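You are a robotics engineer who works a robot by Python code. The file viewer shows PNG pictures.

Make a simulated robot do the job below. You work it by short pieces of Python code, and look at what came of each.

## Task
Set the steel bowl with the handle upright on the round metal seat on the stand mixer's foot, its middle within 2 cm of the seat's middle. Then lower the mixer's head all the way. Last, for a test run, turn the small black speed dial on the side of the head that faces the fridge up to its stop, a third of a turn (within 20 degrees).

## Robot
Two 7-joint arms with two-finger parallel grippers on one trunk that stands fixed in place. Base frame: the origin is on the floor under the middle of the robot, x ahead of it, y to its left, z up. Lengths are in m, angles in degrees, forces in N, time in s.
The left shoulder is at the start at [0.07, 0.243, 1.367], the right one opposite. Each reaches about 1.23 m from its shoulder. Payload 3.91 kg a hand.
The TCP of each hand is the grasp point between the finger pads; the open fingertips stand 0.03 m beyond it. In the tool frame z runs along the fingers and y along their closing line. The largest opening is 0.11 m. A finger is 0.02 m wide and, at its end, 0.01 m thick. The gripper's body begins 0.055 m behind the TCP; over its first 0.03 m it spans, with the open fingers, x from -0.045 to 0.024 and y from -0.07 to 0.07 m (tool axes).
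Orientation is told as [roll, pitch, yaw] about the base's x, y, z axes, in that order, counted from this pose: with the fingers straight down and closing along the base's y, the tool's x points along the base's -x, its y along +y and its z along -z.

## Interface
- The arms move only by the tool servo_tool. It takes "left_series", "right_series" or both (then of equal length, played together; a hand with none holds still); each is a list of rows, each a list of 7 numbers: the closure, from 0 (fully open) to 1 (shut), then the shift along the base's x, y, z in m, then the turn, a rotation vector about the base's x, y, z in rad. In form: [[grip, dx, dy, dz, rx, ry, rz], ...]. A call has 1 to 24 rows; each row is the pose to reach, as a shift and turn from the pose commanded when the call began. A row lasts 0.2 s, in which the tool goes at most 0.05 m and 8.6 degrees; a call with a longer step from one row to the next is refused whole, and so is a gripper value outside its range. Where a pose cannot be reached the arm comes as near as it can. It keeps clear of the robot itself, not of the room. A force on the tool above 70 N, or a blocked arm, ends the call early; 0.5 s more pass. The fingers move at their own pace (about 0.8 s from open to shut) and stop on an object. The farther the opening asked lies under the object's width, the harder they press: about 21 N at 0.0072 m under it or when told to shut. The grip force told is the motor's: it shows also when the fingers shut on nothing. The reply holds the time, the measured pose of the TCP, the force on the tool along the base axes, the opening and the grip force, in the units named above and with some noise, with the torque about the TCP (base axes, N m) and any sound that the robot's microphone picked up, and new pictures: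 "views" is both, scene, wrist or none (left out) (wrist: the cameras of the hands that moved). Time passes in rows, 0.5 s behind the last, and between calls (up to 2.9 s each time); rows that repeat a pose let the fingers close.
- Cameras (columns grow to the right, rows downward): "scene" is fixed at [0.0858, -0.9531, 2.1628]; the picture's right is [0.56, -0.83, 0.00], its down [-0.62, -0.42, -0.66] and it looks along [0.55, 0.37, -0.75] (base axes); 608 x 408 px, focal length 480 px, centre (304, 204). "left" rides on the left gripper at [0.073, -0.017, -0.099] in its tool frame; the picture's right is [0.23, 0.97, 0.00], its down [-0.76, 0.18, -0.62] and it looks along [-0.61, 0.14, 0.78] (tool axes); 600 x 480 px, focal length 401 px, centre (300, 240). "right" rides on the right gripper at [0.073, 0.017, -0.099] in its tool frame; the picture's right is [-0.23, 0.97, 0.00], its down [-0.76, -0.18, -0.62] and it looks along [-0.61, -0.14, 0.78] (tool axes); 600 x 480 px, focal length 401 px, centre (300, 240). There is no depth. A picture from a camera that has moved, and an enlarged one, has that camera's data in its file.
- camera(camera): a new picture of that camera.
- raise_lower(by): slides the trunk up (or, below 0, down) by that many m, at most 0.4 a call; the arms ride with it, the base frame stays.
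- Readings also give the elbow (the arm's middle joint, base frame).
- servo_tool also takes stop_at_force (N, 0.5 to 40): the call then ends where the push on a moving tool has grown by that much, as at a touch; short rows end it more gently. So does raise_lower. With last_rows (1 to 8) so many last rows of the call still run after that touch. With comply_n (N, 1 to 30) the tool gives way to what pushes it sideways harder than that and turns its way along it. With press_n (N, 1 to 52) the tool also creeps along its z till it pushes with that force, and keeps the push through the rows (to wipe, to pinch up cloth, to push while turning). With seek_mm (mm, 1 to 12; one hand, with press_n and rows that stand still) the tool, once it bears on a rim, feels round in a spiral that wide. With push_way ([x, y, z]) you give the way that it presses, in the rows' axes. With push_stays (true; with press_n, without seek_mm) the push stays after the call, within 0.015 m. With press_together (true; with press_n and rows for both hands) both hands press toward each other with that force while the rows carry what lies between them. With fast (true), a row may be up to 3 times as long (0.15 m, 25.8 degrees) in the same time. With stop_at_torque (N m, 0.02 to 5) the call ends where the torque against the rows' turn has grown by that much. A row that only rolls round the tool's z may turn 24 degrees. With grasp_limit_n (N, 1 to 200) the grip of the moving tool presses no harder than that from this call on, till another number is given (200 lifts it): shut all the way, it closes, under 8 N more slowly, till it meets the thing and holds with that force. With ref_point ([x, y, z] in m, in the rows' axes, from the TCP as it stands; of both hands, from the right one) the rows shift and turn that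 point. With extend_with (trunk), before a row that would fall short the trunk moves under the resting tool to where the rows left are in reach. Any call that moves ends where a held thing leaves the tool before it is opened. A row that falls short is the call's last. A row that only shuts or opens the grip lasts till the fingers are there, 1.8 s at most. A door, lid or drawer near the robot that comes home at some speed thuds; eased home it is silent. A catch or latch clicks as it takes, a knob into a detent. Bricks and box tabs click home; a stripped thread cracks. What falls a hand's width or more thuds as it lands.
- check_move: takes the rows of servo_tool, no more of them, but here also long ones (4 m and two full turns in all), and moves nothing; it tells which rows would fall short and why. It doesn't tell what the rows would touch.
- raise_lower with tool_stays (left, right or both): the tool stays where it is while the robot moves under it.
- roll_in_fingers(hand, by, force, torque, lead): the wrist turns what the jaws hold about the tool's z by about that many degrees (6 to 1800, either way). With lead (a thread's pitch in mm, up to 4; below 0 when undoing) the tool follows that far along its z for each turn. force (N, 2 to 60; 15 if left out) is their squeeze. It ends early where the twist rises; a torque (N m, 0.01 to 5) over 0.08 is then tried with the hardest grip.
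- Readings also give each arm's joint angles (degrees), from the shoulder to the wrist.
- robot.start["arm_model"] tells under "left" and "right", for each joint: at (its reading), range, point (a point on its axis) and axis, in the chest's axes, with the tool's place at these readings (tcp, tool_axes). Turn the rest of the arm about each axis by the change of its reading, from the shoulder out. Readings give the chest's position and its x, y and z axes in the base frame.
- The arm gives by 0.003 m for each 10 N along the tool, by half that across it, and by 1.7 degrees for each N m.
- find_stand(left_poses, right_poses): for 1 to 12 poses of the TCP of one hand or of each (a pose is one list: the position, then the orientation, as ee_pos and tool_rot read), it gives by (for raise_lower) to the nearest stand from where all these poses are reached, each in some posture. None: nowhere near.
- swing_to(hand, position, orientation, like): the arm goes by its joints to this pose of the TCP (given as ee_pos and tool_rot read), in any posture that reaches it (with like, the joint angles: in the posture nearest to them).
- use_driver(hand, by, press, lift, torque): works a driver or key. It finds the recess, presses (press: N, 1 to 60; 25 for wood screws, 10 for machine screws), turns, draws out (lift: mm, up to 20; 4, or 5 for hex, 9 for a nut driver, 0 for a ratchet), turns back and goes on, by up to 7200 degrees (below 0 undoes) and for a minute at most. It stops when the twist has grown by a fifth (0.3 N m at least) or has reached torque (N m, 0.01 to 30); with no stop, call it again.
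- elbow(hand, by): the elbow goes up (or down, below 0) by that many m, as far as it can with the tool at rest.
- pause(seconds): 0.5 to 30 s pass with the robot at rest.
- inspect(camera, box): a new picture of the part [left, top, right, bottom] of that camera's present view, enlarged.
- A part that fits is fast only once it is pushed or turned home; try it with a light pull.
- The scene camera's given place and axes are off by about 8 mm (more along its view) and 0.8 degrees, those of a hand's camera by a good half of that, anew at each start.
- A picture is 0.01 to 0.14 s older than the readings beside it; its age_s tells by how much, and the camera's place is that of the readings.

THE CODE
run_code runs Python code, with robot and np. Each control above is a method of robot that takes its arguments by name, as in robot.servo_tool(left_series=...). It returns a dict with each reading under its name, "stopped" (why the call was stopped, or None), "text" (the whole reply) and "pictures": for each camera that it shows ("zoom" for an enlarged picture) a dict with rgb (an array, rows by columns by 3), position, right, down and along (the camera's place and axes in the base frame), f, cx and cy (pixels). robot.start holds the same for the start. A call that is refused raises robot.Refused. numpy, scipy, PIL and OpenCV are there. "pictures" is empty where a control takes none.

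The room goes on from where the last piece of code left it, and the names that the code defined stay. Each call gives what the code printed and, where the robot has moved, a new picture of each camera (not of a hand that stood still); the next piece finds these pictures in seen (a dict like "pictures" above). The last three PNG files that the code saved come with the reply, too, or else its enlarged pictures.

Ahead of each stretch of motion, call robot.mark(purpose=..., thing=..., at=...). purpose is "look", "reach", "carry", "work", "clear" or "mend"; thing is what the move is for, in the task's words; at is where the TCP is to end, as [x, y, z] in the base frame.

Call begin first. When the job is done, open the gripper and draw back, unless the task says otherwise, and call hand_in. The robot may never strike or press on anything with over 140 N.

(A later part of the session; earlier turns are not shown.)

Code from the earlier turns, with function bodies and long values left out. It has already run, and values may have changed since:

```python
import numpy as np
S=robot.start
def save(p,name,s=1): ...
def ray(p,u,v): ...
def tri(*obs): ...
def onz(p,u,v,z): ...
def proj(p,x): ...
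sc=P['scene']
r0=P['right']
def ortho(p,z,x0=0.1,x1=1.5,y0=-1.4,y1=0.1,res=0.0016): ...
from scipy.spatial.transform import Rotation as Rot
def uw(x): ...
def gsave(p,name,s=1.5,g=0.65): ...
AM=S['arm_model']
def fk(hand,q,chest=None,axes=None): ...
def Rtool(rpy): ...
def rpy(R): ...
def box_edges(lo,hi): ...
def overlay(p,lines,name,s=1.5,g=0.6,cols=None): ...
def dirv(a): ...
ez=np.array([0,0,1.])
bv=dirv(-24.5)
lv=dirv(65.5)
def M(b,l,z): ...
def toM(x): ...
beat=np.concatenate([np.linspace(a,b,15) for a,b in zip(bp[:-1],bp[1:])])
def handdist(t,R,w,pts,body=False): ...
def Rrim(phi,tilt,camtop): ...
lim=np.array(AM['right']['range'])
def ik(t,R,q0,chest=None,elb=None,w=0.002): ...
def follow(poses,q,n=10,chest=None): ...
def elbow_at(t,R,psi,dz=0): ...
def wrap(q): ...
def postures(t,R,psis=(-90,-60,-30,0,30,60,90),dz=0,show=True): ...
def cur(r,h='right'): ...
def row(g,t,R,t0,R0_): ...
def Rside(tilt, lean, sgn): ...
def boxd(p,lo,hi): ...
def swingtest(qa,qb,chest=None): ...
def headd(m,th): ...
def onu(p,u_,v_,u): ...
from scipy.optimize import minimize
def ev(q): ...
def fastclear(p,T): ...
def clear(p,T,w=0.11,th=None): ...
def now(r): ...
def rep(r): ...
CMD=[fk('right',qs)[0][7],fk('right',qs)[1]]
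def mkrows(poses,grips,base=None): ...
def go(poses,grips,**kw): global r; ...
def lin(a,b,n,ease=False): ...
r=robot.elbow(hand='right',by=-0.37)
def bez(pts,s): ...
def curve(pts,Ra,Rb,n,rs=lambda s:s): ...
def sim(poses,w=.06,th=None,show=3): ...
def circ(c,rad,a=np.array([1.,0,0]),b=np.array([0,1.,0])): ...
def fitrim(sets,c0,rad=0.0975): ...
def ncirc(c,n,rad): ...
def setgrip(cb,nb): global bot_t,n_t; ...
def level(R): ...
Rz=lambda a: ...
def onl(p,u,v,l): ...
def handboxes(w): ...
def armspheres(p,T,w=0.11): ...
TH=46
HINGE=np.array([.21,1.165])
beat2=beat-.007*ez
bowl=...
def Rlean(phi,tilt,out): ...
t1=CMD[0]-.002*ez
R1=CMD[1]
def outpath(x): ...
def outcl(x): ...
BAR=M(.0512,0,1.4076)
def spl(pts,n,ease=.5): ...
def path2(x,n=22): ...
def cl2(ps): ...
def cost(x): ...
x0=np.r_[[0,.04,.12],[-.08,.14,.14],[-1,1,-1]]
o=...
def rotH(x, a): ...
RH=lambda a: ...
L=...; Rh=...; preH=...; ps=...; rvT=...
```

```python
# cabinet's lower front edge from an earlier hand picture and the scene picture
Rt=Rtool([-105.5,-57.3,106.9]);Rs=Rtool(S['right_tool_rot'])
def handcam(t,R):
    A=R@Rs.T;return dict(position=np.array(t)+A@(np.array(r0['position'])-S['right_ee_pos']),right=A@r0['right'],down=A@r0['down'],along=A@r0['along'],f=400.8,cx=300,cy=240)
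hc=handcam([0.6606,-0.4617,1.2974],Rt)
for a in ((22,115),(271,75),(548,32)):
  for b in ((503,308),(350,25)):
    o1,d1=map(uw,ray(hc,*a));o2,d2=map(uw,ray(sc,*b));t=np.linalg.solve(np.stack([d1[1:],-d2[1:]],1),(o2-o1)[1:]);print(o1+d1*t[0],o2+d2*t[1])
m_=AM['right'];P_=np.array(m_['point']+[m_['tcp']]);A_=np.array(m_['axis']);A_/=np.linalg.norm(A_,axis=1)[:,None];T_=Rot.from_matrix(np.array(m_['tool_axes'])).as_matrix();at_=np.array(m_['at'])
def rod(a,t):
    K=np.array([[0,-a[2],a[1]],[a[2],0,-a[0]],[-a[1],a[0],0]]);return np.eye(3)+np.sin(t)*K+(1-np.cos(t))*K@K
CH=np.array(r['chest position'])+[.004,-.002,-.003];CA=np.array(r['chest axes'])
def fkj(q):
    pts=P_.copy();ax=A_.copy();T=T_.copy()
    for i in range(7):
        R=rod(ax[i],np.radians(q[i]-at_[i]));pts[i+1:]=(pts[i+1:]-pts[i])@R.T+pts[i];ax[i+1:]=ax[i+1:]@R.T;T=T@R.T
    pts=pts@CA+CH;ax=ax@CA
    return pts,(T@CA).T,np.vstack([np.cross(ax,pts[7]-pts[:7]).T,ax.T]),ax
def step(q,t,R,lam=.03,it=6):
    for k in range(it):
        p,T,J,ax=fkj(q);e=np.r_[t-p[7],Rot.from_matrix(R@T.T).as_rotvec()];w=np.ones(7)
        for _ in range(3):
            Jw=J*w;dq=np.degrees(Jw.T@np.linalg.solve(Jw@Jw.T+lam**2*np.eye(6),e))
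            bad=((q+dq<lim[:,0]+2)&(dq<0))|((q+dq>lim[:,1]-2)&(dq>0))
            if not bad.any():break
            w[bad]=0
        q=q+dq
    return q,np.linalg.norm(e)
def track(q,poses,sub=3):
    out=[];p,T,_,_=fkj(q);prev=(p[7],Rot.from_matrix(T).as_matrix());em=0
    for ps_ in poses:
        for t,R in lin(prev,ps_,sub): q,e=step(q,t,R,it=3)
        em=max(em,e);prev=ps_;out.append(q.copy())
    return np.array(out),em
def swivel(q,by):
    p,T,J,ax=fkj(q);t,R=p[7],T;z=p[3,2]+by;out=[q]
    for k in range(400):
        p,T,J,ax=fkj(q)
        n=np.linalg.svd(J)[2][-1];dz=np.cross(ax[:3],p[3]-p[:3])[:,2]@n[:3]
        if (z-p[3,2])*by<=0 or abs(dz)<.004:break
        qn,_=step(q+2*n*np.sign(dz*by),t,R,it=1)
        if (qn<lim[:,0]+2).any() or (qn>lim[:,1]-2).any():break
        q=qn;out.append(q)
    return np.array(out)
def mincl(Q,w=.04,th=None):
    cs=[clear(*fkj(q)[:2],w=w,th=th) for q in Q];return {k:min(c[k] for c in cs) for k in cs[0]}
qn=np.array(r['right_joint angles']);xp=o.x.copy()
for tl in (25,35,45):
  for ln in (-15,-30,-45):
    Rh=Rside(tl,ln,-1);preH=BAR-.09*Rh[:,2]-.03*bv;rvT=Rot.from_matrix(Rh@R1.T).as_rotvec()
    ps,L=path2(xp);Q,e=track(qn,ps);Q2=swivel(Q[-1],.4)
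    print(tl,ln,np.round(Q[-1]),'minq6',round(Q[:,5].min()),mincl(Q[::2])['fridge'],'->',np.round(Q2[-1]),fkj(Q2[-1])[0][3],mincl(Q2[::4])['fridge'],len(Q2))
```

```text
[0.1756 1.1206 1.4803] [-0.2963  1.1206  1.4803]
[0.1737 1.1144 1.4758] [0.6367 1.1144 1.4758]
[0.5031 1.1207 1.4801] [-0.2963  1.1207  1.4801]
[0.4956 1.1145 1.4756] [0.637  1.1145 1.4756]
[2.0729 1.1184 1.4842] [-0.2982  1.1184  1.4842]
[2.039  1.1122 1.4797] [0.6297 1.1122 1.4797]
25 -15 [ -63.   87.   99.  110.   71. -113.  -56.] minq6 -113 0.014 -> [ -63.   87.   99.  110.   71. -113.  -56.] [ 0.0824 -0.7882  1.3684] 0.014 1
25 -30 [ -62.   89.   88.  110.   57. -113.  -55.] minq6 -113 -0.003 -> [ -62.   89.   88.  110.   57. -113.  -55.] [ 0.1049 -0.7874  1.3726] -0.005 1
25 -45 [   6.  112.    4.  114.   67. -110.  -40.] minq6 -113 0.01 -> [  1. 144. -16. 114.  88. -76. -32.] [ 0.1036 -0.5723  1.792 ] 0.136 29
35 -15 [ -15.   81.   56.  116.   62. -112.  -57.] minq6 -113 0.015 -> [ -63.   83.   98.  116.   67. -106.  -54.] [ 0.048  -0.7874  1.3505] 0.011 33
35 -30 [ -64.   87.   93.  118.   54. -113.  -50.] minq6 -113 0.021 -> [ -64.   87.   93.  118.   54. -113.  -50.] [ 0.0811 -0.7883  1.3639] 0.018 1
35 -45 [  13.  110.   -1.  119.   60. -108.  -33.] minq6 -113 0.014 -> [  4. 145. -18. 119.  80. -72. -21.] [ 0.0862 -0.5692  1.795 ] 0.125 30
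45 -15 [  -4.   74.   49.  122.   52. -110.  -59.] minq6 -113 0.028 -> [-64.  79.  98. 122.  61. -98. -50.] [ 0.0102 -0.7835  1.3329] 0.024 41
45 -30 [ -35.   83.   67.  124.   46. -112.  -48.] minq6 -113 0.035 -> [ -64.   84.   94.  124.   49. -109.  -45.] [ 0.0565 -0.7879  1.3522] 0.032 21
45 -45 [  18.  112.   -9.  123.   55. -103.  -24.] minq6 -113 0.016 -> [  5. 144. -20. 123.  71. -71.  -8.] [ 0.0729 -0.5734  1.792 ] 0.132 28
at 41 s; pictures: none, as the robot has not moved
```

```python
def clear(p,T,w=0.11,th=None):
    c,r=armspheres(p,T,w);U=uw(c);m=toM(c);th=TH if th is None else th
    d=dict(fridge=min((boxd(U,[-1,.815,0],[-.377,1.45,1.455])-r).min(),(boxd(U,[-.43,.757,0],[-.405,1.45,1.42])-r).min()),cab=(boxd(U,[-.296,1.117,1.478],[1.5,1.5,2.3])-r).min(),
      counter=(boxd(U,[-.29,.81,0],[2,1.5,.91])-r).min(),head=(headd(m,th)-r).min(),armhead=(headd(m[:24],th)-r[:24]).min())
    return {k:round(float(v),3) for k,v in d.items()}
DIAL=M(.14,-.095,1.213)
def dialpose(tl,ln=10,back=.02,sgn=-1): R=Rside(tl,ln,sgn);return DIAL-back*R[:,2],R
for tl,ln,tl2,e1,e2 in ((50,0,75,.25,.3),(50,-15,75,.25,.3),(50,-30,75,.25,.3),(60,-15,80,.25,.2),(60,-15,80,.25,.0)):
    print('==',tl,ln,tl2,e1,e2)
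    Rh=Rside(tl,ln,-1);preH=BAR-.085*Rh[:,2];gH=BAR-.02*Rh[:,2];rvT=Rot.from_matrix(Rh@R1.T).as_rotvec()
    ps,L=path2(xp);Q,e=track(qn,ps[:6]);print('out',np.round(Q[-1]))
    Q=swivel(Q[-1],e1);print('elb',np.round(Q[-1]),mincl(Q[::5])['fridge'])
    Q,e=track(Q[-1],ps[6:]);print('pre',np.round(Q[-1]),mincl(Q[::2])['fridge'])
    if e2:Q=swivel(Q[-1],e2);print('elb',np.round(Q[-1]),fkj(Q[-1])[0][3])
    Q,e=track(Q[-1],lin(ps[-1],(gH,Rh),3));print('grasp',np.round(Q[-1]),mincl(Q)['fridge'])
    arc=[(rotH(BAR,a)-.02*Rside(tl+(tl2-tl)*a/46,ln,-1)[:,2],Rside(tl+(tl2-tl)*a/46,ln,-1)) for a in np.linspace(0,46,13)[1:]]
    Q,e=track(Q[-1],arc);print(np.round(Q[2::3]),round(e,4),mincl(Q)['fridge'])
```

```text
== 50 0 75 0.25 0.3
out [   0.   48.   22.  127.   19. -105.   10.]
elb [-32.  77.  32. 127.  37. -89.  40.] 0.046
pre [-29.  73.  71. 117.  65. -90. -62.] 0.021
elb [-63.  74.  97. 117.  71. -81. -58.] [-0.0252 -0.7764  1.3119]
grasp [-64.  76.  91. 114.  68. -74. -58.] 0.002
[[-64.  68.  88. 122.  62. -67. -54.]
 [-64.  61.  83. 129.  53. -58. -51.]
 [-62.  54.  75. 133.  42. -49. -47.]
 [-58.  47.  64. 134.  28. -41. -44.]] 0.0 0.01
== 50 -15 75 0.25 0.3
out [   2.   49.   20.  126.   17. -109.   11.]
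elb [-28.  79.  28. 126.  38. -92.  42.] 0.038
pre [-26.  77.  63. 121.  52. -98. -54.] 0.032
elb [-63.  79.  95. 121.  56. -91. -49.] [ 0.0118 -0.7835  1.3301]
grasp [-64.  79.  89. 116.  53. -85. -49.] 0.013
[[-64.  72.  86. 125.  47. -79. -44.]
 [-64.  65.  80. 132.  38. -72. -39.]
 [-64.  58.  73. 136.  25. -65. -32.]
 [-62.  53.  62. 137.   9. -58. -25.]] 0.0 0.025
== 50 -30 75 0.25 0.3
out [   3.   50.   18.  125.   16. -112.   12.]
elb [-22.  80.  21. 125.  39. -96.  43.] 0.032
pre [ -20.   82.   51.  122.   40. -107.  -47.] 0.027
elb [ -63.   84.   90.  122.   44. -103.  -43.] [ 0.0592 -0.7879  1.3501]
grasp [-64.  83.  86. 117.  41. -96. -43.] 0.015
[[-64.  76.  83. 126.  35. -93. -37.]
 [-64.  70.  77. 133.  26. -88. -31.]
 [-64.  65.  69. 137.  14. -83. -23.]
 [-64.  61.  59. 138.   0. -79. -14.]] 0.0 0.025
== 60 -15 80 0.25 0.2
out [   1.   49.   20.  126.   15. -107.   12.]
elb [-27.  79.  26. 126.  35. -93.  43.] 0.039
pre [-29.  72.  65. 126.  44. -91. -52.] 0.042
elb [-64.  74.  92. 126.  48. -83. -44.] [-0.0224 -0.777   1.3124]
grasp [-64.  76.  87. 120.  45. -76. -44.] 0.025
[[-64.  69.  83. 127.  39. -72. -39.]
 [-64.  63.  78. 133.  29. -67. -33.]
 [-63.  57.  70. 137.  16. -61. -27.]
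 [-61.  52.  59. 137.   1. -55. -20.]] 0.0 0.036
== 60 -15 80 0.25 0.0
out [   1.   49.   20.  126.   15. -107.   12.]
elb [-27.  79.  26. 126.  35. -93.  43.] 0.039
pre [-29.  72.  65. 126.  44. -91. -52.] 0.042
grasp [-30.  73.  60. 120.  42. -83. -51.] 0.022
[[-32.  65.  61. 127.  36. -80. -50.]
 [-33.  57.  60. 133.  28. -75. -50.]
 [-35.  48.  57. 137.  20. -67. -49.]
 [-35.  39.  52. 137.  10. -58. -48.]] 0.0 0.034
at 41 s; pictures: none, as the robot has not moved
```

```python
def ev2(qa,qb,n=25):
    ss=np.linspace(0,1,n);F=[fkj(qa+(qb-qa)*s) for s in ss];tr=np.array([f[0][7] for f in F]);d=tr[-1]-tr[0]
    sync=np.linalg.norm(tr-(tr[0]+ss[:,None]*d),axis=1).max();sink=min(tr[0,2],tr[-1,2])-tr[:,2].min()
    cs=[clear(f[0],f[1],w=.04) for f in F];return round(sync,3),round(sink,3),{k:min(c[k] for c in cs) for k in ('fridge','cab','head')},round(min(fastclear(f[0],f[1])[1] for f in F),3)
Rh=Rside(55,0,-1);rvT=Rot.from_matrix(Rh@R1.T).as_rotvec()
for wp in (M(-.04,.17,1.22),M(-.06,.2,1.25)):
    Rw=Rot.from_rotvec(.3*rvT).as_matrix()@R1
    Q,e=track(qn,lin((t1,R1),(wp,Rw),8));qa=Q[-1];print('WP',np.round(qa))
    for tp in (M(-.07,.03,1.49),):
        for psi,q,m in postures(tp,Rh,(-30,0,15,30,45,60,75),show=False):
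            print(psi,np.round(q),ev2(qa,q))
```

```text
WP [   5.   49.   20.  133.   24. -112.    9.]
-30 [123. 108. -84. 125.  68. -83. -54.] (np.float64(0.223), np.float64(0.0), {'fridge': -0.001, 'cab': 0.212, 'head': 0.072}, np.float64(0.242))
-30 [ 123.  108.  -84.  125. -112.   83.  126.] (np.float64(0.476), np.float64(0.0), {'fridge': -0.001, 'cab': 0.209, 'head': 0.072}, np.float64(0.095))
-30 [-57.  72.  96. 125.  68. -83. -54.] (np.float64(0.103), np.float64(0.0), {'fridge': 0.056, 'cab': 0.208, 'head': 0.005}, np.float64(0.398))
-30 [ -57.   72.   96.  125. -112.   83.  126.] (np.float64(0.227), np.float64(0.0), {'fridge': 0.056, 'cab': 0.181, 'head': 0.0}, np.float64(0.374))
0 [ 64. 120. -46. 125.  78. -56. -46.] (np.float64(0.169), np.float64(0.0), {'fridge': 0.004, 'cab': 0.208, 'head': 0.067}, np.float64(0.299))
0 [  64.  120.  -46.  125. -102.   56.  134.] (np.float64(0.377), np.float64(0.0), {'fridge': 0.004, 'cab': 0.198, 'head': 0.072}, np.float64(0.175))
15 [ 49. 130. -41. 125.  82. -43. -43.] (np.float64(0.162), np.float64(0.0), {'fridge': 0.01, 'cab': 0.207, 'head': 0.055}, np.float64(0.314))
15 [ 49. 130. -41. 125. -98.  43. 137.] (np.float64(0.344), np.float64(0.0), {'fridge': 0.01, 'cab': 0.197, 'head': 0.072}, np.float64(0.211))
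30 [ 37. 139. -40. 125.  86. -29. -40.] (np.float64(0.161), np.float64(0.0), {'fridge': 0.015, 'cab': 0.208, 'head': 0.044}, np.float64(0.325))
30 [ 37. 139. -40. 125. -94.  29. 140.] (np.float64(0.313), np.float64(0.0), {'fridge': 0.015, 'cab': 0.195, 'head': 0.072}, np.float64(0.247))
WP [   6.   59.   15.  136.   33. -113.   22.]
-30 [123. 108. -84. 125.  68. -83. -54.] (np.float64(0.166), np.float64(0.0), {'fridge': 0.001, 'cab': 0.212, 'head': 0.096}, np.float64(0.255))
-30 [ 123.  108.  -84.  125. -112.   83.  126.] (np.float64(0.431), np.float64(0.0), {'fridge': 0.001, 'cab': 0.212, 'head': 0.096}, np.float64(0.114))
-30 [-57.  72.  96. 125.  68. -83. -54.] (np.float64(0.071), np.float64(0.0), {'fridge': 0.059, 'cab': 0.211, 'head': 0.026}, np.float64(0.356))
-30 [ -57.   72.   96.  125. -112.   83.  126.] (np.float64(0.228), np.float64(0.0), {'fridge': 0.059, 'cab': 0.194, 'head': 0.029}, np.float64(0.329))
0 [ 64. 120. -46. 125.  78. -56. -46.] (np.float64(0.133), np.float64(0.0), {'fridge': 0.01, 'cab': 0.211, 'head': 0.068}, np.float64(0.297))
0 [  64.  120.  -46.  125. -102.   56.  134.] (np.float64(0.348), np.float64(0.0), {'fridge': 0.01, 'cab': 0.212, 'head': 0.089}, np.float64(0.182))
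15 [ 49. 130. -41. 125.  82. -43. -43.] (np.float64(0.131), np.float64(0.0), {'fridge': 0.015, 'cab': 0.21, 'head': 0.056}, np.float64(0.308))
15 [ 49. 130. -41. 125. -98.  43. 137.] (np.float64(0.317), np.float64(0.0), {'fridge': 0.015, 'cab': 0.212, 'head': 0.083}, np.float64(0.217))
30 [ 37. 139. -40. 125.  86. -29. -40.] (np.float64(0.134), np.float64(0.0), {'fridge': 0.019, 'cab': 0.21, 'head': 0.046}, np.float64(0.317))
30 [ 37. 139. -40. 125. -94.  29. 140.] (np.float64(0.287), np.float64(0.0), {'fridge': 0.019, 'cab': 0.212, 'head': 0.078}, np.float64(0.253))
at 41 s; pictures: none, as the robot has not moved
```

```python
tl,ln,tl2=55,-20,75
Rh=Rside(tl,ln,-1);rvT=Rot.from_matrix(Rh@R1.T).as_rotvec();preH=BAR-.085*Rh[:,2];gH=BAR-.02*Rh[:,2]
for wp in (M(-.06,.22,1.27),M(-.06,.24,1.27),M(-.07,.26,1.27),M(-.08,.24,1.33),M(-.09,.26,1.33)):
  for fr in (.35,.6):
    Rw=Rot.from_rotvec(fr*rvT).as_matrix()@R1
    Q,e=track(qn,lin((t1,R1),(wp,Rw),8));qa=Q[-1];z=fkj(qa)[0][3,2]
    Q=swivel(qa,1.355-z);print(toM(wp),fr,'WP',np.round(qa),'by',round(1.355-z,2),np.round(Q[-1],1),mincl(Q[::5])['fridge'],len(Q))
    Q,e=track(Q[-1],curve([wp,wp+(preH-wp)*[.4,.4,.6],preH],Rw,Rh,12));print('    pre',np.round(Q[-1]),mincl(Q)['fridge'])
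```

```text
[-0.06  0.22  1.27] 0.35 WP [  17.   75.   -3.  135.   43. -113.   35.] by 0.12 [  64.3   87.8  -57.   134.9   51.  -102.6   45.1] 0.016 40
    pre [ 69. 107. -49. 124.  54. -81. -36.] 0.025
[-0.06  0.22  1.27] 0.6 WP [  15.   74.   -2.  137.   35. -113.   11.] by 0.13 [  67.    88.   -61.6  136.6   44.1 -102.7   23.8] 0.019 45
    pre [ 74. 106. -53. 124.  53. -83. -37.] 0.028
[-0.06  0.24  1.27] 0.35 WP [  28.   77.  -16.  135.   45. -113.   39.] by 0.1 [  78.7   85.5  -71.4  134.9   51.3 -104.2   47. ] 0.008 40
    pre [ 86. 104. -62. 124.  51. -86. -39.] 0.013
[-0.06  0.24  1.27] 0.6 WP [  25.   76.  -14.  137.   37. -113.   15.] by 0.11 [  79.5   85.6  -74.2  136.6   44.3 -104.6   25.5] 0.01 43
    pre [ 88. 103. -64. 124.  51. -86. -40.] 0.016
[-0.07  0.26  1.27] 0.35 WP [  41.   78.  -30.  136.   47. -113.   43.] by 0.07 [  82.    83.5  -74.6  136.    51.7 -106.4   49.4] 0.006 32
    pre [ 90. 103. -65. 124.  51. -87. -40.] 0.008
[-0.07  0.26  1.27] 0.6 WP [  40.   78.  -31.  138.   40. -113.   21.] by 0.08 [  83.5   83.4  -78.2  137.7   44.8 -106.9   27.8] 0.008 34
    pre [ 93. 103. -68. 124.  51. -87. -40.] 0.01
[-0.08  0.24  1.33] 0.35 WP [  54.   83.  -37.  136.   55. -113.   42.] by 0.02 [  73.3   85.   -57.2  136.1   56.3 -110.4   44.1] 0.008 15
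    pre [ 76. 105. -54. 124.  53. -83. -37.] 0.013
[-0.08  0.24  1.33] 0.6 WP [  50.   83.  -34.  138.   48. -113.   19.] by 0.03 [  73.2   85.2  -58.8  138.    49.5 -110.4   21.9] 0.01 18
    pre [ 77. 105. -55. 124.  53. -84. -38.] 0.017
[-0.09  0.26  1.33] 0.35 WP [  76.   83.  -60.  137.   57. -113.   46.] by 0.0 [  78.7   82.8  -62.4  137.2   56.9 -112.6   46.7] 0.008 3
    pre [ 82. 104. -59. 124.  52. -85. -39.] 0.008
[-0.09  0.26  1.33] 0.6 WP [  77.   83.  -63.  139.   50. -113.   24.] by 0.0 [  78.5   83.   -64.   139.    50.  -112.8   24.2] 0.01 2
    pre [ 83. 104. -60. 124.  52. -85. -39.] 0.011
at 41 s; pictures: none, as the robot has not moved
```

```python
p,T,_,_=fkj(np.array([47.5, 32.8, -2.1, 68.2, 39.3, -81.0, -19.3]));ax=(p[4]-p[5])/np.linalg.norm(p[4]-p[5])
for nm,x in (('elbow',p[3]),('p4',p[4]),('fa.45',p[5]+.45*ax),('wrist',p[5])): print(nm,proj(sc,x),'px per 5cm',.05*480/((x-sc['position'])@sc['along']))
print('earlier pass',clear(*fkj(np.array([117.5, 88.3, -130.5, 138.4, -28.9, -49.8, 78.0]))[:2]))
for wp in (M(-.08,.21,1.27),M(-.09,.21,1.3),M(-.10,.20,1.33),M(-.11,.19,1.36),M(-.10,.18,1.40)):
  for fr in (.5,.7):
    Rw=Rot.from_rotvec(fr*rvT).as_matrix()@R1
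    Q,e=track(qn,lin((t1,R1),(wp,Rw),8));qa=Q[-1];z=fkj(qa)[0][3,2]
    Q=swivel(qa,1.355-z);print(toM(wp),fr,'WP',np.round(qa),'by',round(1.355-z,2),np.round(Q[-1],1),mincl(Q[::5])['fridge'],len(Q))
    Q,e=track(Q[-1],curve([wp,wp+(preH-wp)*[.4,.4,.6],preH],Rw,Rh,12));print('    pre',np.round(Q[-1]),mincl(Q)['fridge'])
```

```text
elbow [242.3891 340.8518] px per 5cm 20.730604008097018
p4 [293.6485 295.4709] px per 5cm 20.14935133789696
fa.45 [265.3578 330.7565] px per 5cm 20.28916224539416
wrist [378.1776 190.0417] px per 5cm 19.731612120504288
earlier pass {'fridge': 0.025, 'cab': 0.331, 'counter': 0.292, 'head': 0.179, 'armhead': 0.179}
[-0.08  0.21  1.27] 0.5 WP [   8.   76.    5.  138.   40. -113.   22.] by 0.11 [ -18.8   89.1   25.1  138.3   47.3 -103.    32.5] 0.031 24
    pre [ -16.   75.   53.  124.   42. -100.  -53.] 0.035
[-0.08  0.21  1.27] 0.7 WP [   6.   72.    7.  140.   32. -113.    0.] by 0.15 [ -45.6   88.9   50.3  139.8   41.6 -102.1   15.3] 0.036 42
    pre [-36.  77.  69. 124.  45. -96. -48.] 0.04
[-0.09  0.21  1.3 ] 0.5 WP [  10.   80.    5.  139.   45. -113.   24.] by 0.08 [ -11.3   88.8   22.4  139.1   50.1 -106.    30.8] 0.028 18
    pre [ -12.   74.   50.  124.   41. -101.  -54.] 0.034
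[-0.09  0.21  1.3 ] 0.7 WP [   7.   78.    8.  141.   38. -113.    4.] by 0.1 [ -37.1   88.6   46.5  140.6   44.6 -104.8   13.3] 0.033 34
    pre [-30.  77.  64. 124.  44. -97. -50.] 0.038
[-0.1   0.2   1.33] 0.5 WP [   3.   83.   15.  140.   50. -113.   24.] by 0.05 [ -38.5   88.1   54.3  139.5   52.9 -108.2   28.3] 0.034 30
    pre [-35.  77.  68. 124.  45. -96. -49.] 0.04
[-0.1   0.2   1.33] 0.7 WP [   2.   81.   16.  141.   43. -113.    4.] by 0.07 [ -53.8   87.6   68.1  141.1   47.6 -106.7   10.6] 0.037 40
    pre [-48.  78.  79. 124.  47. -94. -46.] 0.043
[-0.11  0.19  1.36] 0.5 WP [ -10.   85.   32.  140.   54. -113.   24.] by 0.03 [ -45.5   87.4   66.2  139.6   55.7 -110.4   25.7] 0.041 26
    pre [-43.  78.  75. 124.  46. -95. -47.] 0.042
[-0.11  0.19  1.36] 0.7 WP [  -7.   83.   29.  141.   48. -113.    4.] by 0.05 [ -57.3   86.8   76.6  141.3   50.5 -108.6    7.9] 0.043 36
    pre [-54.  78.  84. 124.  47. -93. -45.] 0.044
[-0.1   0.18  1.4 ] 0.5 WP [ -13.   88.   39.  137.   58. -113.   21.] by 0.0 [ -15.4   87.8   41.4  136.6   57.6 -112.8   21.5] 0.039 3
    pre [ -17.   75.   54.  124.   42. -100.  -52.] 0.036
[-0.1   0.18  1.4 ] 0.7 WP [  -6.   85.   32.  138.   51. -113.    2.] by 0.02 [ -39.1   87.3   64.   138.5   52.9 -110.6    3.5] 0.041 24
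    pre [-38.  77.  71. 124.  45. -96. -48.] 0.041
at 41 s; pictures: none, as the robot has not moved
```

```python
wp=M(-.082,.225,1.28);Rw=Rot.from_rotvec(.65*rvT).as_matrix()@R1
def path3(x,n=14):
    pp,ee,L=spl([t1,t1+x[:3],wp],n)
    return [(p,Rot.from_rotvec(.65*rvT*e+x[3:6]*e*(1-e)**2).as_matrix()@R1) for p,e in zip(pp,ee)],L
def cost(x):
    ps,L=path3(x,24);c=cl2(ps[:16]).min(0);return L+30*max(0,.021-c[0])+60*max(0,.009-c[1])+.02*np.linalg.norm(x[3:])**2
x0=np.r_[-.015,.04,.09,-.4,.2,0]
o=minimize(cost,x0,method='Nelder-Mead',options=dict(maxfev=400,initial_simplex=x0+np.vstack([np.zeros(6),np.diag([.03]*3+[.4]*3)])))
ps,L=path3(o.x);c=cl2(ps).min(0);print(o.x,c)
Q,e=track(qn,ps);Q2=swivel(Q[-1],1.355-fkj(Q[-1])[0][3,2]);print(np.round(Q[-1]),np.round(Q2[-1],1),mincl(Q2[::4]))
ck=robot.check_move(right_series=mkrows(ps,.67))['text'];print(ck)
if c[0]>.015 and c[1]>.006 and 'short' not in ck:
    robot.mark(purpose='carry',thing='steel bowl with the handle',at=t1.tolist())
    go([(t1,R1)]*5,[1,.9,.82,.74,.67])
    if abs(r['right_ft_force'][2])<2.5 and r['right_grip_width']>.03:
        robot.mark(purpose='clear',thing='steel bowl with the handle',at=wp.tolist())
        go(ps,.67)
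    zb=robot.inspect(camera='scene',box=[260,280,420,408])['pictures']['zoom'];gsave(zb,'o1.png')
```

```text
[-0.035   0.0573  0.1243 -1.0698  0.7631 -0.12  ] [0.024  0.0089]
[  15.   77.   -3.  140.   38. -113.   10.] [  58.7   88.3  -52.   139.6   44.1 -104.9   20.3] {'fridge': 0.023, 'cab': 0.357, 'counter': 0.328, 'head': 0.147, 'armhead': 0.197}
every row is in reach
stopped: None
time: 42.3
right_ee_pos: [0.5934, -0.7027, 1.0822]
right_tool_rot: [-10.2, -34.6, -32.0]
right_ft_force: [-0.2, -0.4, 0.7]
right_mean force: [0.19, -0.15, 0.01]
right_ft_torque: [-0.03, 0.02, -0.01]
right_grip_width: 0.0358
right_finger_force: 0.0
right_joint angles: [1.6, 36.9, 26.3, 119.2, 16.7, -102.6, 21.7]
right_elbow: [0.1148, -0.5815, 0.943]
right joints allow a turn about the tool's z of: [350.0, -240.0]
trunk travel left (down, up): [-0.809, 0.131]
chest position: [0.0087, -0.004, 1.3623]
stopped: None
time: 45.5
right_ee_pos: [0.5517, -0.54, 1.2818]
right_tool_rot: [-49.1, -11.0, 27.0]
right_ft_force: [-1.2, 0.2, -0.3]
right_ft_torque: [-0.01, 0.01, -0.04]
right_grip_width: 0.0358
right_finger_force: 0.1
right_joint angles: [13.4, 75.3, 0.3, 140.1, 36.7, -114.3, 8.3]
right_elbow: [0.1384, -0.765, 1.2359]
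right joints allow a turn about the tool's z of: [160.0, -190.0]
trunk travel left (down, up): [-0.809, 0.131]
chest position: [0.0099, -0.0038, 1.3622]
at 46 s; pictures: scene, right, o1.png
```

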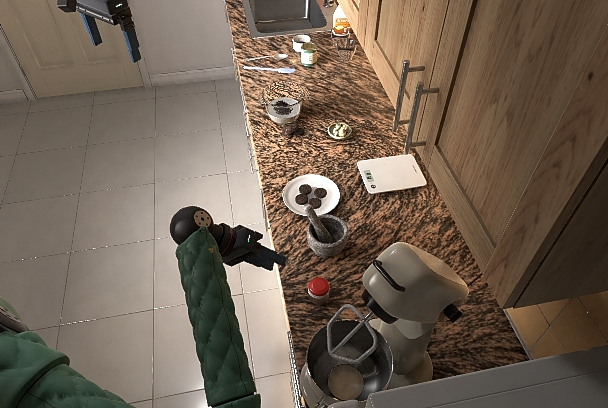

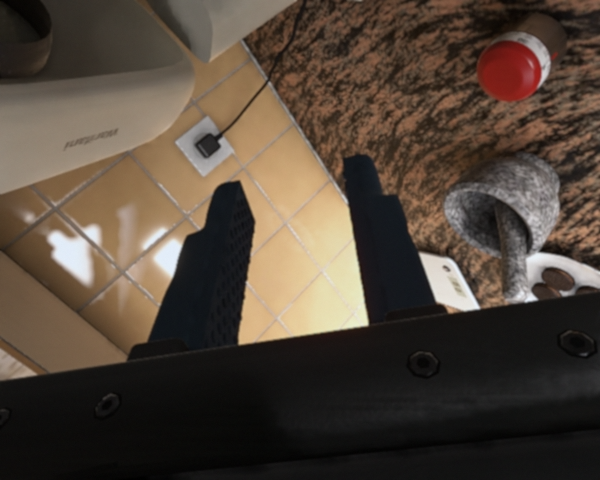

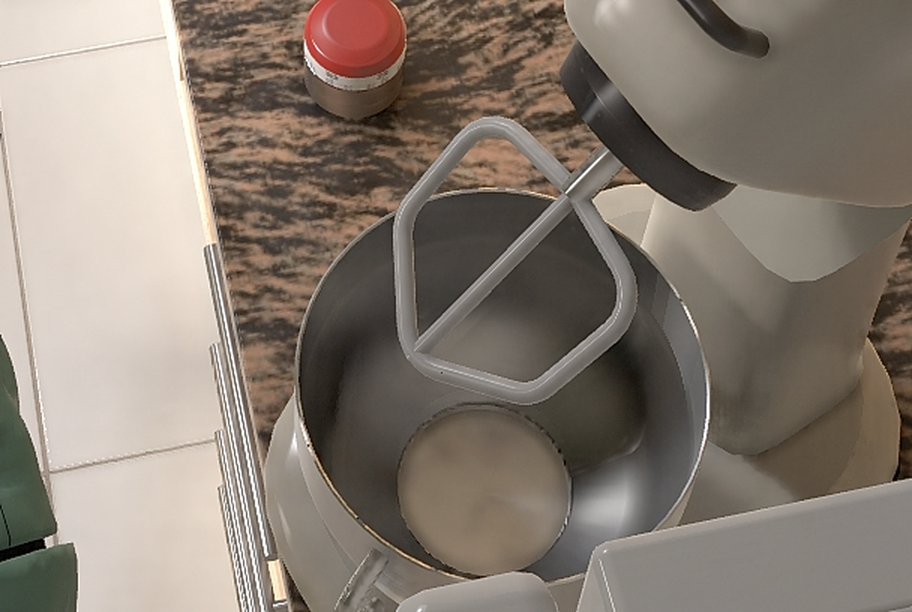

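```python
W5=seen['right'];qn=np.array(r['right_joint angles']);CH=CH+(CMD[0]-fkj(qn)[0][7]);print(CH)
for by in (0.,.11,.12,.13,.14):
    Q0=swivel(qn,by) if by else qn[None];print(by,np.round(Q0[-1],1),len(Q0),mincl(Q0[::4])['fridge'])
    for nm,pts,rs in (('a',[wp,wp+(preH-wp)*[.4,.4,.6],preH],lambda s:s),('b',[wp,wp+[0,0,.2],preH],lambda s:s*s),('c',[wp,wp+[0,0,.15],wp+[0,-.02,.24],preH],lambda s:s**3)):
        Q,e=track(Q0[-1],curve(pts,Rw,Rh,14,rs));print('    ',nm,np.round(Q[4]),np.round(Q[-1]),mincl(Q))
```

```text
[ 0.0186 -0.009   1.355 ]
0.0 [  13.4   75.3    0.3  140.1   36.7 -114.3    8.3] 1 0.024
     a [   1.   75.   23.  136.   39. -112.  -14.] [  -4.   71.   45.  124.   39. -104.  -57.] {'fridge': 0.025, 'cab': 0.17, 'counter': 0.34, 'head': 0.034, 'armhead': 0.187}
     b [  33.   85.   -8.  136.   50. -113.    3.] [ 46. 117. -35. 124.  58. -70. -28.] {'fridge': 0.013, 'cab': 0.17, 'counter': 0.355, 'head': 0.041, 'armhead': 0.205}
     c [  68.   86.  -41.  135.   54. -114.    7.] [ 75. 106. -53. 124.  53. -83. -37.] {'fridge': 0.011, 'cab': 0.17, 'counter': 0.359, 'head': 0.041, 'armhead': 0.205}
0.11 [  13.4   75.3    0.3  140.1   36.7 -114.3    8.3] 1 0.024
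     a [   1.   75.   23.  136.   39. -112.  -14.] [  -4.   71.   45.  124.   39. -104.  -57.] {'fridge': 0.025, 'cab': 0.17, 'counter': 0.34, 'head': 0.034, 'armhead': 0.187}
     b [  33.   85.   -8.  136.   50. -113.    3.] [ 46. 117. -35. 124.  58. -70. -28.] {'fridge': 0.013, 'cab': 0.17, 'counter': 0.355, 'head': 0.041, 'armhead': 0.205}
     c [  68.   86.  -41.  135.   54. -114.    7.] [ 75. 106. -53. 124.  53. -83. -37.] {'fridge': 0.011, 'cab': 0.17, 'counter': 0.359, 'head': 0.041, 'armhead': 0.205}
0.12 [  13.4   75.3    0.3  140.1   36.7 -114.3    8.3] 1 0.024
     a [   1.   75.   23.  136.   39. -112.  -14.] [  -4.   71.   45.  124.   39. -104.  -57.] {'fridge': 0.025, 'cab': 0.17, 'counter': 0.34, 'head': 0.034, 'armhead': 0.187}
     b [  33.   85.   -8.  136.   50. -113.    3.] [ 46. 117. -35. 124.  58. -70. -28.] {'fridge': 0.013, 'cab': 0.17, 'counter': 0.355, 'head': 0.041, 'armhead': 0.205}
     c [  68.   86.  -41.  135.   54. -114.    7.] [ 75. 106. -53. 124.  53. -83. -37.] {'fridge': 0.011, 'cab': 0.17, 'counter': 0.359, 'head': 0.041, 'armhead': 0.205}
0.13 [  13.4   75.3    0.3  140.1   36.7 -114.3    8.3] 1 0.024
     a [   1.   75.   23.  136.   39. -112.  -14.] [  -4.   71.   45.  124.   39. -104.  -57.] {'fridge': 0.025, 'cab': 0.17, 'counter': 0.34, 'head': 0.034, 'armhead': 0.187}
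     b [  33.   85.   -8.  136.   50. -113.    3.] [ 46. 117. -35. 124.  58. -70. -28.] {'fridge': 0.013, 'cab': 0.17, 'counter': 0.355, 'head': 0.041, 'armhead': 0.205}
     c [  68.   86.  -41.  135.   54. -114.    7.] [ 75. 106. -53. 124.  53. -83. -37.] {'fridge': 0.011, 'cab': 0.17, 'counter': 0.359, 'head': 0.041, 'armhead': 0.205}
0.14 [  13.4   75.3    0.3  140.1   36.7 -114.3    8.3] 1 0.024
     a [   1.   75.   23.  136.   39. -112.  -14.] [  -4.   71.   45.  124.   39. -104.  -57.] {'fridge': 0.025, 'cab': 0.17, 'counter': 0.34, 'head': 0.034, 'armhead': 0.187}
     b [  33.   85.   -8.  136.   50. -113.    3.] [ 46. 117. -35. 124.  58. -70. -28.] {'fridge': 0.013, 'cab': 0.17, 'counter': 0.355, 'head': 0.041, 'armhead': 0.205}
     c [  68.   86.  -41.  135.   54. -114.    7.] [ 75. 106. -53. 124.  53. -83. -37.] {'fridge': 0.011, 'cab': 0.17, 'counter': 0.359, 'head': 0.041, 'armhead': 0.205}
at 46 s; pictures: none, as the robot has not moved
```

```python
lim=np.array(AM['right']['range'])+[-1.3,1.3]
for by in (0.,.11,.125,.14):
    Q0=swivel(qn+[0,0,0,0,0,.1,0],by) if by else qn[None];print(by,np.round(Q0[-1],1),len(Q0),mincl(Q0[::4])['fridge'])
    for nm,pts,rs in (('a',[wp,wp+(preH-wp)*[.4,.4,.6],preH],lambda s:s),('b',[wp,wp+[-.02,-.01,.16],preH],lambda s:s*s),('c',[wp,wp+[-.03,-.03,.16],preH],lambda s:s**2),('d',[wp,wp+[-.03,-.015,.2],preH],lambda s:s**3)):
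        Q,e=track(Q0[-1],curve(pts,Rw,Rh,14,rs));print('    ',nm,np.round(Q[2]),np.round(Q[-1]),mincl(Q))
```

```text
0.0 [  13.4   75.3    0.3  140.1   36.7 -114.3    8.3] 1 0.024
     a [   4.   77.   15.  138.   39. -112.   -3.] [  -4.   71.   45.  124.   39. -104.  -57.] {'fridge': 0.025, 'cab': 0.17, 'counter': 0.34, 'head': 0.034, 'armhead': 0.187}
     b [  19.   81.    2.  139.   45. -114.    7.] [  -0.   70.   43.  124.   38. -105.  -58.] {'fridge': 0.019, 'cab': 0.17, 'counter': 0.328, 'head': 0.041, 'armhead': 0.187}
     c [  13.   80.    8.  139.   44. -114.    5.] [  -2.   71.   44.  124.   39. -104.  -58.] {'fridge': 0.021, 'cab': 0.17, 'counter': 0.336, 'head': 0.041, 'armhead': 0.188}
     d [  20.   83.    1.  139.   47. -114.    8.] [  -2.   71.   44.  124.   39. -104.  -58.] {'fridge': 0.019, 'cab': 0.17, 'counter': 0.335, 'head': 0.041, 'armhead': 0.188}
0.11 [  28.2   87.7  -20.3  140.1   43.9 -105.5   19.1] 19 0.022
     a [ 30.  98. -21. 138.  49. -97.  13.] [ 41. 120. -33. 124.  59. -66. -26.] {'fridge': 0.032, 'cab': 0.17, 'counter': 0.342, 'head': 0.034, 'armhead': 0.203}
     b [  32.   90.  -16.  139.   50. -108.   14.] [ 45. 117. -35. 124.  59. -69. -28.] {'fridge': 0.025, 'cab': 0.17, 'counter': 0.35, 'head': 0.041, 'armhead': 0.205}
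     c [  32.   93.  -17.  139.   51. -104.   15.] [ 44. 118. -34. 124.  59. -69. -27.] {'fridge': 0.028, 'cab': 0.17, 'counter': 0.35, 'head': 0.041, 'armhead': 0.205}
     d [  33.   90.  -15.  139.   52. -108.   14.] [ 47. 117. -35. 124.  58. -70. -28.] {'fridge': 0.025, 'cab': 0.17, 'counter': 0.356, 'head': 0.041, 'armhead': 0.205}
0.125 [  63.1   89.   -56.   140.1   44.7 -104.3   20.4] 44 0.022
     a [  65.   93.  -54.  138.   47. -101.    8.] [ 69. 107. -49. 124.  54. -81. -36.] {'fridge': 0.032, 'cab': 0.17, 'counter': 0.342, 'head': 0.034, 'armhead': 0.203}
     b [  68.   90.  -52.  139.   50. -107.   14.] [ 71. 107. -50. 124.  54. -82. -37.] {'fridge': 0.026, 'cab': 0.17, 'counter': 0.35, 'head': 0.041, 'armhead': 0.205}
     c [  67.   91.  -52.  139.   50. -106.   13.] [ 71. 107. -50. 124.  54. -82. -36.] {'fridge': 0.028, 'cab': 0.17, 'counter': 0.35, 'head': 0.041, 'armhead': 0.205}
     d [  69.   90.  -51.  139.   52. -108.   14.] [ 71. 106. -50. 124.  54. -82. -37.] {'fridge': 0.027, 'cab': 0.17, 'counter': 0.356, 'head': 0.041, 'armhead': 0.205}
0.14 [ 151.8   88.6 -145.5  140.1   45.5 -103.1   21.7] 107 0.022
     a [ 155.   94. -141.  138.   44. -105.    4.] [ 160.  105. -123.  124.   43. -100.  -52.] {'fridge': 0.031, 'cab': 0.17, 'counter': 0.342, 'head': 0.034, 'armhead': 0.194}
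     b [ 157.   90. -141.  139.   50. -107.   14.] [ 162.  105. -125.  124.   43. -100.  -53.] {'fridge': 0.028, 'cab': 0.17, 'counter': 0.35, 'head': 0.041, 'armhead': 0.195}
     c [ 157.   91. -140.  139.   49. -108.   12.] [ 161.  105. -124.  124.   43. -100.  -52.] {'fridge': 0.029, 'cab': 0.17, 'counter': 0.35, 'head': 0.041, 'armhead': 0.196}
     d [ 158.   90. -140.  139.   52. -108.   14.] [ 162.  105. -125.  124.   43. -100.  -53.] {'fridge': 0.028, 'cab': 0.17, 'counter': 0.356, 'head': 0.041, 'armhead': 0.195}
at 46 s; pictures: none, as the robot has not moved
```

```python
robot.mark(purpose='reach',thing="mixer's head",at=gH.tolist())
r=robot.elbow(hand='right',by=0.103);rep(r)
qn=np.array(r['right_joint angles'])
for nm,pts,rs in (('a',[wp,wp+(preH-wp)*[.4,.4,.6],preH],lambda s:s),('c',[wp,wp+[-.03,-.03,.16],preH],lambda s:s**2),('d',[wp,wp+[-.03,-.015,.2],preH],lambda s:s**3)):
    Q,e=track(qn,curve(pts,Rw,Rh,14,rs));print('    ',nm,np.round(Q[2]),np.round(Q[-1]),mincl(Q))
```

```text
stopped: None
time: 46.9
right_ee_pos: [0.5526, -0.5406, 1.2806]
right_tool_rot: [-49.5, -11.3, 26.9]
right_ft_force: [-0.9, 0.4, 0.1]
right_ft_torque: [0.0, -0.02, -0.06]
right_grip_width: 0.0358
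right_finger_force: 0.0
right_joint angles: [26.7, 87.0, -18.4, 140.1, 43.5, -106.3, 18.6]
right_elbow: [0.1195, -0.7823, 1.3406]
trunk travel left (down, up): [-0.809, 0.131]
chest position: [0.0101, -0.0057, 1.3588]
     a [ 28.  99. -20. 138.  50. -96.  13.] [ 40. 121. -33. 124.  60. -65. -25.] {'fridge': 0.032, 'cab': 0.17, 'counter': 0.342, 'head': 0.034, 'armhead': 0.203}
     c [  30.   94.  -15.  139.   52. -104.   15.] [ 44. 118. -34. 124.  59. -68. -27.] {'fridge': 0.028, 'cab': 0.17, 'counter': 0.35, 'head': 0.041, 'armhead': 0.205}
     d [  32.   90.  -14.  139.   52. -108.   14.] [ 46. 117. -35. 124.  58. -70. -28.] {'fridge': 0.025, 'cab': 0.17, 'counter': 0.356, 'head': 0.041, 'armhead': 0.205}
at 47 s; pictures: scene
```

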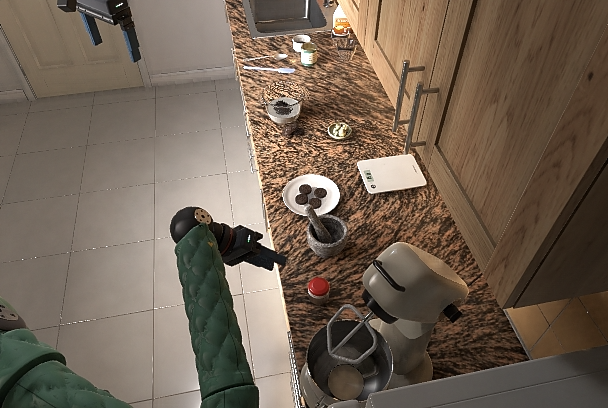

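```python
for tl,ln,tl2,e2 in ((55,-20,75,0),(55,0,75,0),(55,0,90,0),(55,-20,75,.25),(55,-5,75,.25),(55,5,75,.25),(55,10,75,.25)):
    print('==',tl,ln,tl2,e2)
    Rh=Rside(tl,ln,-1);preH=BAR-.085*Rh[:,2];gH=BAR-.02*Rh[:,2]
    Q,e=track(qn,curve([wp,wp+(preH-wp)*[.4,.4,.6],preH],Rw,Rh,14));print('pre',np.round(Q[-1]),mincl(Q))
    if e2:Q=swivel(Q[-1],e2);print('elb',np.round(Q[-1]),fkj(Q[-1])[0][3])
    Q,e=track(Q[-1],lin((preH,Rh),(gH,Rh),3));print('grasp',np.round(Q[-1]),mincl(Q)['fridge'])
    arc=[(rotH(BAR,a)-.02*Rside(tl+(tl2-tl)*a/46,ln,-1)[:,2],Rside(tl+(tl2-tl)*a/46,ln,-1)) for a in np.linspace(0,46,13)[1:]]
    Q,e=track(Q[-1],arc);print(np.round(Q[3::4]),round(e,4),mincl(Q)['fridge'])
for tl in (-10,10,40,70,100):
    for psi,q,m in postures(*dialpose(tl),(60,75,90),show=False):
        if q[1]>90 and q[5]>0: print('dial',tl,psi,np.round(q),clear(*fk('right',q),w=.03,th=0))
```

```text
== 55 -20 75 0
pre [ 40. 121. -33. 124.  60. -65. -25.] {'fridge': 0.032, 'cab': 0.17, 'counter': 0.342, 'head': 0.034, 'armhead': 0.203}
grasp [ 38. 117. -35. 119.  55. -63. -26.] 0.106
[[ 45. 121. -49. 129.  40. -58. -11.]
 [ 51. 122. -64. 136.  20. -59.   4.]
 [ 53. 119. -79. 138.  -2. -64.  18.]] 0.0 0.1
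== 55 0 75 0
pre [ 46. 128. -43. 120.  81. -39. -45.] {'fridge': 0.04, 'cab': 0.163, 'counter': 0.342, 'head': 0.037, 'armhead': 0.206}
grasp [ 42. 121. -43. 116.  75. -38. -42.] 0.079
[[ 54. 125. -58. 126.  53. -33. -26.]
 [ 69. 125. -77. 132.  29. -33. -13.]
 [ 86. 126. -99. 135.   4. -33.  -4.]] 0.0 0.057
== 55 0 90 0
pre [ 46. 128. -43. 120.  81. -39. -45.] {'fridge': 0.04, 'cab': 0.163, 'counter': 0.342, 'head': 0.037, 'armhead': 0.206}
grasp [ 42. 121. -43. 116.  75. -38. -42.] 0.079
[[  59.  124.  -62.  127.   43.  -33.  -21.]
 [  82.  125.  -88.  133.   10.  -33.   -5.]
 [ 105.  130. -115.  134.  -21.  -31.    6.]] 0.0 0.057
== 55 -20 75 0.25
pre [ 40. 121. -33. 124.  60. -65. -25.] {'fridge': 0.032, 'cab': 0.17, 'counter': 0.342, 'head': 0.034, 'armhead': 0.203}
elb [ 17. 145. -34. 124.  61. -38.  -6.] [-0.0163 -0.5705  1.779 ]
grasp [ 13. 140. -34. 119.  57. -38.  -5.] 0.128
[[ 24. 134. -42. 129.  36. -47.   8.]
 [ 33. 128. -55. 136.  16. -55.  19.]
 [ 36. 122. -68. 138.  -4. -64.  29.]] 0.0 0.1
== 55 -5 75 0.25
pre [ 45. 126. -41. 121.  74. -45. -38.] {'fridge': 0.038, 'cab': 0.165, 'counter': 0.342, 'head': 0.037, 'armhead': 0.206}
elb [ 22. 146. -41. 121.  74. -18. -23.] [-0.0531 -0.5677  1.771 ]
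grasp [ 19. 138. -39. 117.  67. -21. -19.] 0.093
[[ 38. 130. -51. 127.  42. -31.  -7.]
 [ 55. 126. -69. 134.  19. -37.   3.]
 [ 69. 124. -90. 136.  -6. -41.  14.]] 0.0 0.067
== 55 5 75 0.25
pre [ 48. 128. -45. 118.  90. -35. -54.] {'fridge': 0.042, 'cab': 0.16, 'counter': 0.342, 'head': 0.035, 'armhead': 0.204}
elb [ 23. 146. -46. 118. 128.  -8. -79.] [-0.0615 -0.5694  1.7669]
grasp [ 14. 144. -44. 114. 128.  -3. -77.] 0.066
[[  14.  146.  -52.  124.  136.   16.  -88.]
 [  12.  143.  -60.  131.  135.   33.  -95.]
 [  12.  135.  -66.  133.  133.   49. -102.]] 0.0005 0.045
== 55 10 75 0.25
pre [ 51. 127. -48. 116.  99. -34. -65.] {'fridge': 0.044, 'cab': 0.158, 'counter': 0.342, 'head': 0.033, 'armhead': 0.203}
elb [  24.  145.  -47.  116.  162.  -10. -115.] [-0.0698 -0.5812  1.7543]
grasp [  17.  140.  -44.  113.  162.   -6. -114.] 0.053
[[  27.  138.  -54.  123.  157.    5. -119.]
 [  38.  133.  -66.  129.  150.   16. -123.]
 [  49.  128.  -82.  131.  137.   27. -124.]] 0.0 0.033
dial -10 60 [-34. 125. -16.  62. -25.  77.  78.] {'fridge': 0.049, 'cab': -0.007, 'counter': 0.287, 'head': 0.01, 'armhead': 0.091}
dial -10 75 [-38. 132. -25.  62. -10.  74.  70.] {'fridge': 0.049, 'cab': -0.01, 'counter': 0.287, 'head': 0.01, 'armhead': 0.091}
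dial -10 90 [-44. 139. -35.  62.   5.  74.  62.] {'fridge': 0.049, 'cab': -0.011, 'counter': 0.287, 'head': 0.01, 'armhead': 0.091}
dial 10 60 [-21. 127. -27.  76. -21.  52.  73.] {'fridge': 0.034, 'cab': 0.025, 'counter': 0.287, 'head': 0.01, 'armhead': 0.091}
dial 10 75 [-28. 134. -34.  76.  -2.  50.  61.] {'fridge': 0.034, 'cab': 0.025, 'counter': 0.287, 'head': 0.01, 'armhead': 0.091}
dial 10 90 [-35. 141. -41.  76.  18.  51.  49.] {'fridge': 0.034, 'cab': 0.025, 'counter': 0.287, 'head': 0.01, 'armhead': 0.091}
dial 40 60 [ -9. 127. -40.  91.   9.  17.  38.] {'fridge': -0.001, 'cab': 0.122, 'counter': 0.278, 'head': 0.0, 'armhead': 0.052}
dial 40 75 [-19. 135. -43.  91.  47.  22.   8.] {'fridge': 0.016, 'cab': 0.122, 'counter': 0.278, 'head': 0.0, 'armhead': 0.052}
dial 40 90 [-29. 142. -47.  91.  69.  32.  -4.] {'fridge': 0.016, 'cab': 0.122, 'counter': 0.278, 'head': 0.0, 'armhead': 0.052}
dial 70 60 [ -6. 124. -47.  99. 112.  30. -73.] {'fridge': -0.035, 'cab': 0.198, 'counter': 0.275, 'head': 0.0, 'armhead': 0.01}
dial 70 75 [-19. 131. -46.  99. 115.  41. -65.] {'fridge': -0.003, 'cab': 0.198, 'counter': 0.276, 'head': 0.0, 'armhead': 0.006}
dial 70 90 [-30. 139. -49.  99. 119.  51. -57.] {'fridge': 0.008, 'cab': 0.197, 'counter': 0.276, 'head': 0.0, 'armhead': 0.002}
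dial 100 60 [-12. 116. -44.  97. 119.  64. -88.] {'fridge': -0.043, 'cab': 0.239, 'counter': 0.219, 'head': 0.0, 'armhead': 0.009}
dial 100 75 [-27. 124. -42.  97. 126.  74. -82.] {'fridge': -0.013, 'cab': 0.239, 'counter': 0.219, 'head': 0.0, 'armhead': 0.004}
dial 100 90 [-39. 132. -43.  97. 134.  83. -74.] {'fridge': 0.008, 'cab': 0.239, 'counter': 0.219, 'head': -0.011, 'armhead': -0.011}
at 47 s; pictures: none, as the robot has not moved
```

```python
for tl0,tl,ln,tl2 in ((45,55,6,75),(45,60,6,75),(45,60,8,75),(50,62,7,78),(50,62,4,78)):
    print('==',tl0,tl,ln,tl2)
    Rp0=Rside(tl0,ln,-1);Rh=Rside(tl,ln,-1);preH=BAR-.085*Rp0[:,2];gH=BAR-.02*Rh[:,2]
    Q,e=track(qn,curve([wp,wp+(preH-wp)*[.45,.4,.65],preH],Rw,Rp0,14));print('pre',np.round(Q[-1]),mincl(Q))
    Q=swivel(Q[-1],.25);print('elb',np.round(Q[-1]),fkj(Q[-1])[0][3]-fkj(Q[0])[0][3])
    Q,e=track(Q[-1],lin((preH,Rp0),(gH,Rh),4));print('grasp',np.round(Q[-1]),mincl(Q)['fridge'])
    arc=[(rotH(BAR,a)-.02*Rside(tl+(tl2-tl)*a/46,ln,-1)[:,2],Rside(tl+(tl2-tl)*a/46,ln,-1)) for a in np.linspace(0,46,13)[1:]]
    Q,e=track(Q[-1],arc);print(np.round(Q[3::4]),round(e,4),mincl(Q)['fridge'])
    a,Ra=arc[-1];d,Rd=dialpose(60);pd=M(.07,-.06,1.36)
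    Q,e=track(Q[-1],curve([a,a-.05*Ra[:,2],a+.17*ez,pd],Ra,Rd,12));print('predial',np.round(Q[-1]),mincl(Q,th=0))
    Q=swivel(Q[-1],.4);print('elb',np.round(Q[-1]),fkj(Q[-1])[0][3])
    Q,e=track(Q[-1],lin((pd,Rd),(d,Rd),6));print('dial',np.round(Q[-1]),fkj(Q[-1])[0][3],mincl(Q,th=0))
```

```text
== 45 55 6 75
pre [ 52. 121. -41. 113.  98. -53. -62.] {'fridge': 0.042, 'cab': 0.15, 'counter': 0.345, 'head': 0.037, 'armhead': 0.207}
elb [ 20. 146. -42. 113. 144. -22. -92.] [0.0606 0.1535 0.2357]
grasp [ 14. 143. -44. 114. 141.  -3. -91.] 0.072
[[  17.  144.  -52.  124.  139.   13.  -94.]
 [  18.  141.  -61.  131.  137.   29.  -99.]
 [  18.  133.  -68.  133.  132.   45. -106.]] 0.0 0.042
predial [ 25. 128. -49. 108. 123.  -4. -88.] {'fridge': 0.003, 'cab': 0.115, 'counter': 0.283, 'head': 0.0, 'armhead': 0.116}
elb [  22.  130.  -49.  108.  162.   -3. -125.] [-0.016  -0.6797  1.6666]
dial [  23.  115.  -53.   99.  157.   -0. -130.] [ 0.0228 -0.7492  1.5497] {'fridge': -0.054, 'cab': 0.118, 'counter': 0.271, 'head': 0.0, 'armhead': 0.017}
== 45 60 6 75
pre [ 52. 121. -41. 113.  98. -53. -62.] {'fridge': 0.042, 'cab': 0.15, 'counter': 0.345, 'head': 0.037, 'armhead': 0.207}
elb [ 20. 146. -42. 113. 144. -22. -92.] [0.0606 0.1535 0.2357]
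grasp [ 14. 143. -45. 116. 140.   4. -91.] 0.069
[[  17.  144.  -53.  125.  139.   17.  -95.]
 [  18.  140.  -61.  131.  136.   31. -100.]
 [  18.  133.  -68.  133.  132.   45. -106.]] 0.0 0.042
predial [ 25. 128. -49. 108. 123.  -4. -88.] {'fridge': 0.003, 'cab': 0.115, 'counter': 0.283, 'head': 0.0, 'armhead': 0.116}
elb [  22.  130.  -49.  108.  162.   -3. -125.] [-0.016  -0.6797  1.6666]
dial [  23.  115.  -53.   99.  157.   -0. -130.] [ 0.0228 -0.7492  1.5497] {'fridge': -0.054, 'cab': 0.118, 'counter': 0.271, 'head': 0.0, 'armhead': 0.017}
== 45 60 8 75
pre [ 53. 121. -42. 112. 100. -52. -65.] {'fridge': 0.043, 'cab': 0.149, 'counter': 0.345, 'head': 0.036, 'armhead': 0.206}
elb [  20.  146.  -43.  112.  151.  -22. -100.] [0.0635 0.1542 0.2407]
grasp [  18.  140.  -45.  115.  148.    1. -101.] 0.065
[[  23.  140.  -54.  124.  144.   13. -105.]
 [  28.  137.  -64.  130.  139.   25. -108.]
 [  30.  130.  -73.  132.  132.   37. -112.]] 0.0 0.038
predial [  23.  129.  -49.  108.  137.   -3. -100.] {'fridge': 0.004, 'cab': 0.115, 'counter': 0.283, 'head': 0.0, 'armhead': 0.116}
elb [  22.  130.  -49.  108.  163.   -3. -125.] [-0.0159 -0.6797  1.6666]
dial [  23.  115.  -53.   99.  158.   -0. -130.] [ 0.0228 -0.7492  1.5497] {'fridge': -0.054, 'cab': 0.118, 'counter': 0.271, 'head': 0.0, 'armhead': 0.017}
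== 50 62 7 78
pre [ 52. 124. -44. 115.  96. -44. -62.] {'fridge': 0.043, 'cab': 0.155, 'counter': 0.344, 'head': 0.037, 'armhead': 0.207}
elb [ 22. 146. -45. 115. 147. -15. -97.] [0.0677 0.1408 0.22  ]
grasp [ 17. 141. -46. 116. 144.   5. -98.] 0.063
[[  21.  141.  -54.  125.  141.   18. -101.]
 [  24.  137.  -63.  131.  137.   31. -105.]
 [  26.  130.  -72.  132.  131.   44. -110.]] 0.0 0.04
predial [ 24. 129. -49. 108. 130.  -4. -94.] {'fridge': 0.004, 'cab': 0.115, 'counter': 0.28, 'head': 0.0, 'armhead': 0.116}
elb [  22.  130.  -49.  108.  162.   -3. -124.] [-0.0161 -0.6798  1.6664]
dial [  23.  115.  -53.   99.  157.   -0. -130.] [ 0.0228 -0.7492  1.5497] {'fridge': -0.054, 'cab': 0.118, 'counter': 0.271, 'head': 0.0, 'armhead': 0.017}
== 50 62 4 78
pre [ 50. 124. -43. 116.  92. -45. -57.] {'fridge': 0.042, 'cab': 0.156, 'counter': 0.344, 'head': 0.038, 'armhead': 0.208}
elb [ 22. 146. -43. 116. 130. -15. -79.] [0.0635 0.1397 0.2125]
grasp [ 11. 146. -46. 117. 138.   9. -86.] 0.069
[[  13.  146.  -53.  126.  139.   24.  -93.]
 [  13.  142.  -60.  132.  137.   39.  -99.]
 [  13.  133.  -67.  133.  134.   52. -105.]] 0.0 0.047
predial [ 26. 128. -49. 108. 116.  -5. -81.] {'fridge': 0.001, 'cab': 0.115, 'counter': 0.281, 'head': 0.0, 'armhead': 0.116}
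elb [  22.  130.  -49.  108.  162.   -3. -125.] [-0.016  -0.6797  1.6666]
dial [  23.  115.  -53.   99.  157.   -0. -130.] [ 0.0228 -0.7492  1.5497] {'fridge': -0.054, 'cab': 0.118, 'counter': 0.271, 'head': 0.0, 'armhead': 0.017}
at 47 s; pictures: none, as the robot has not moved
```

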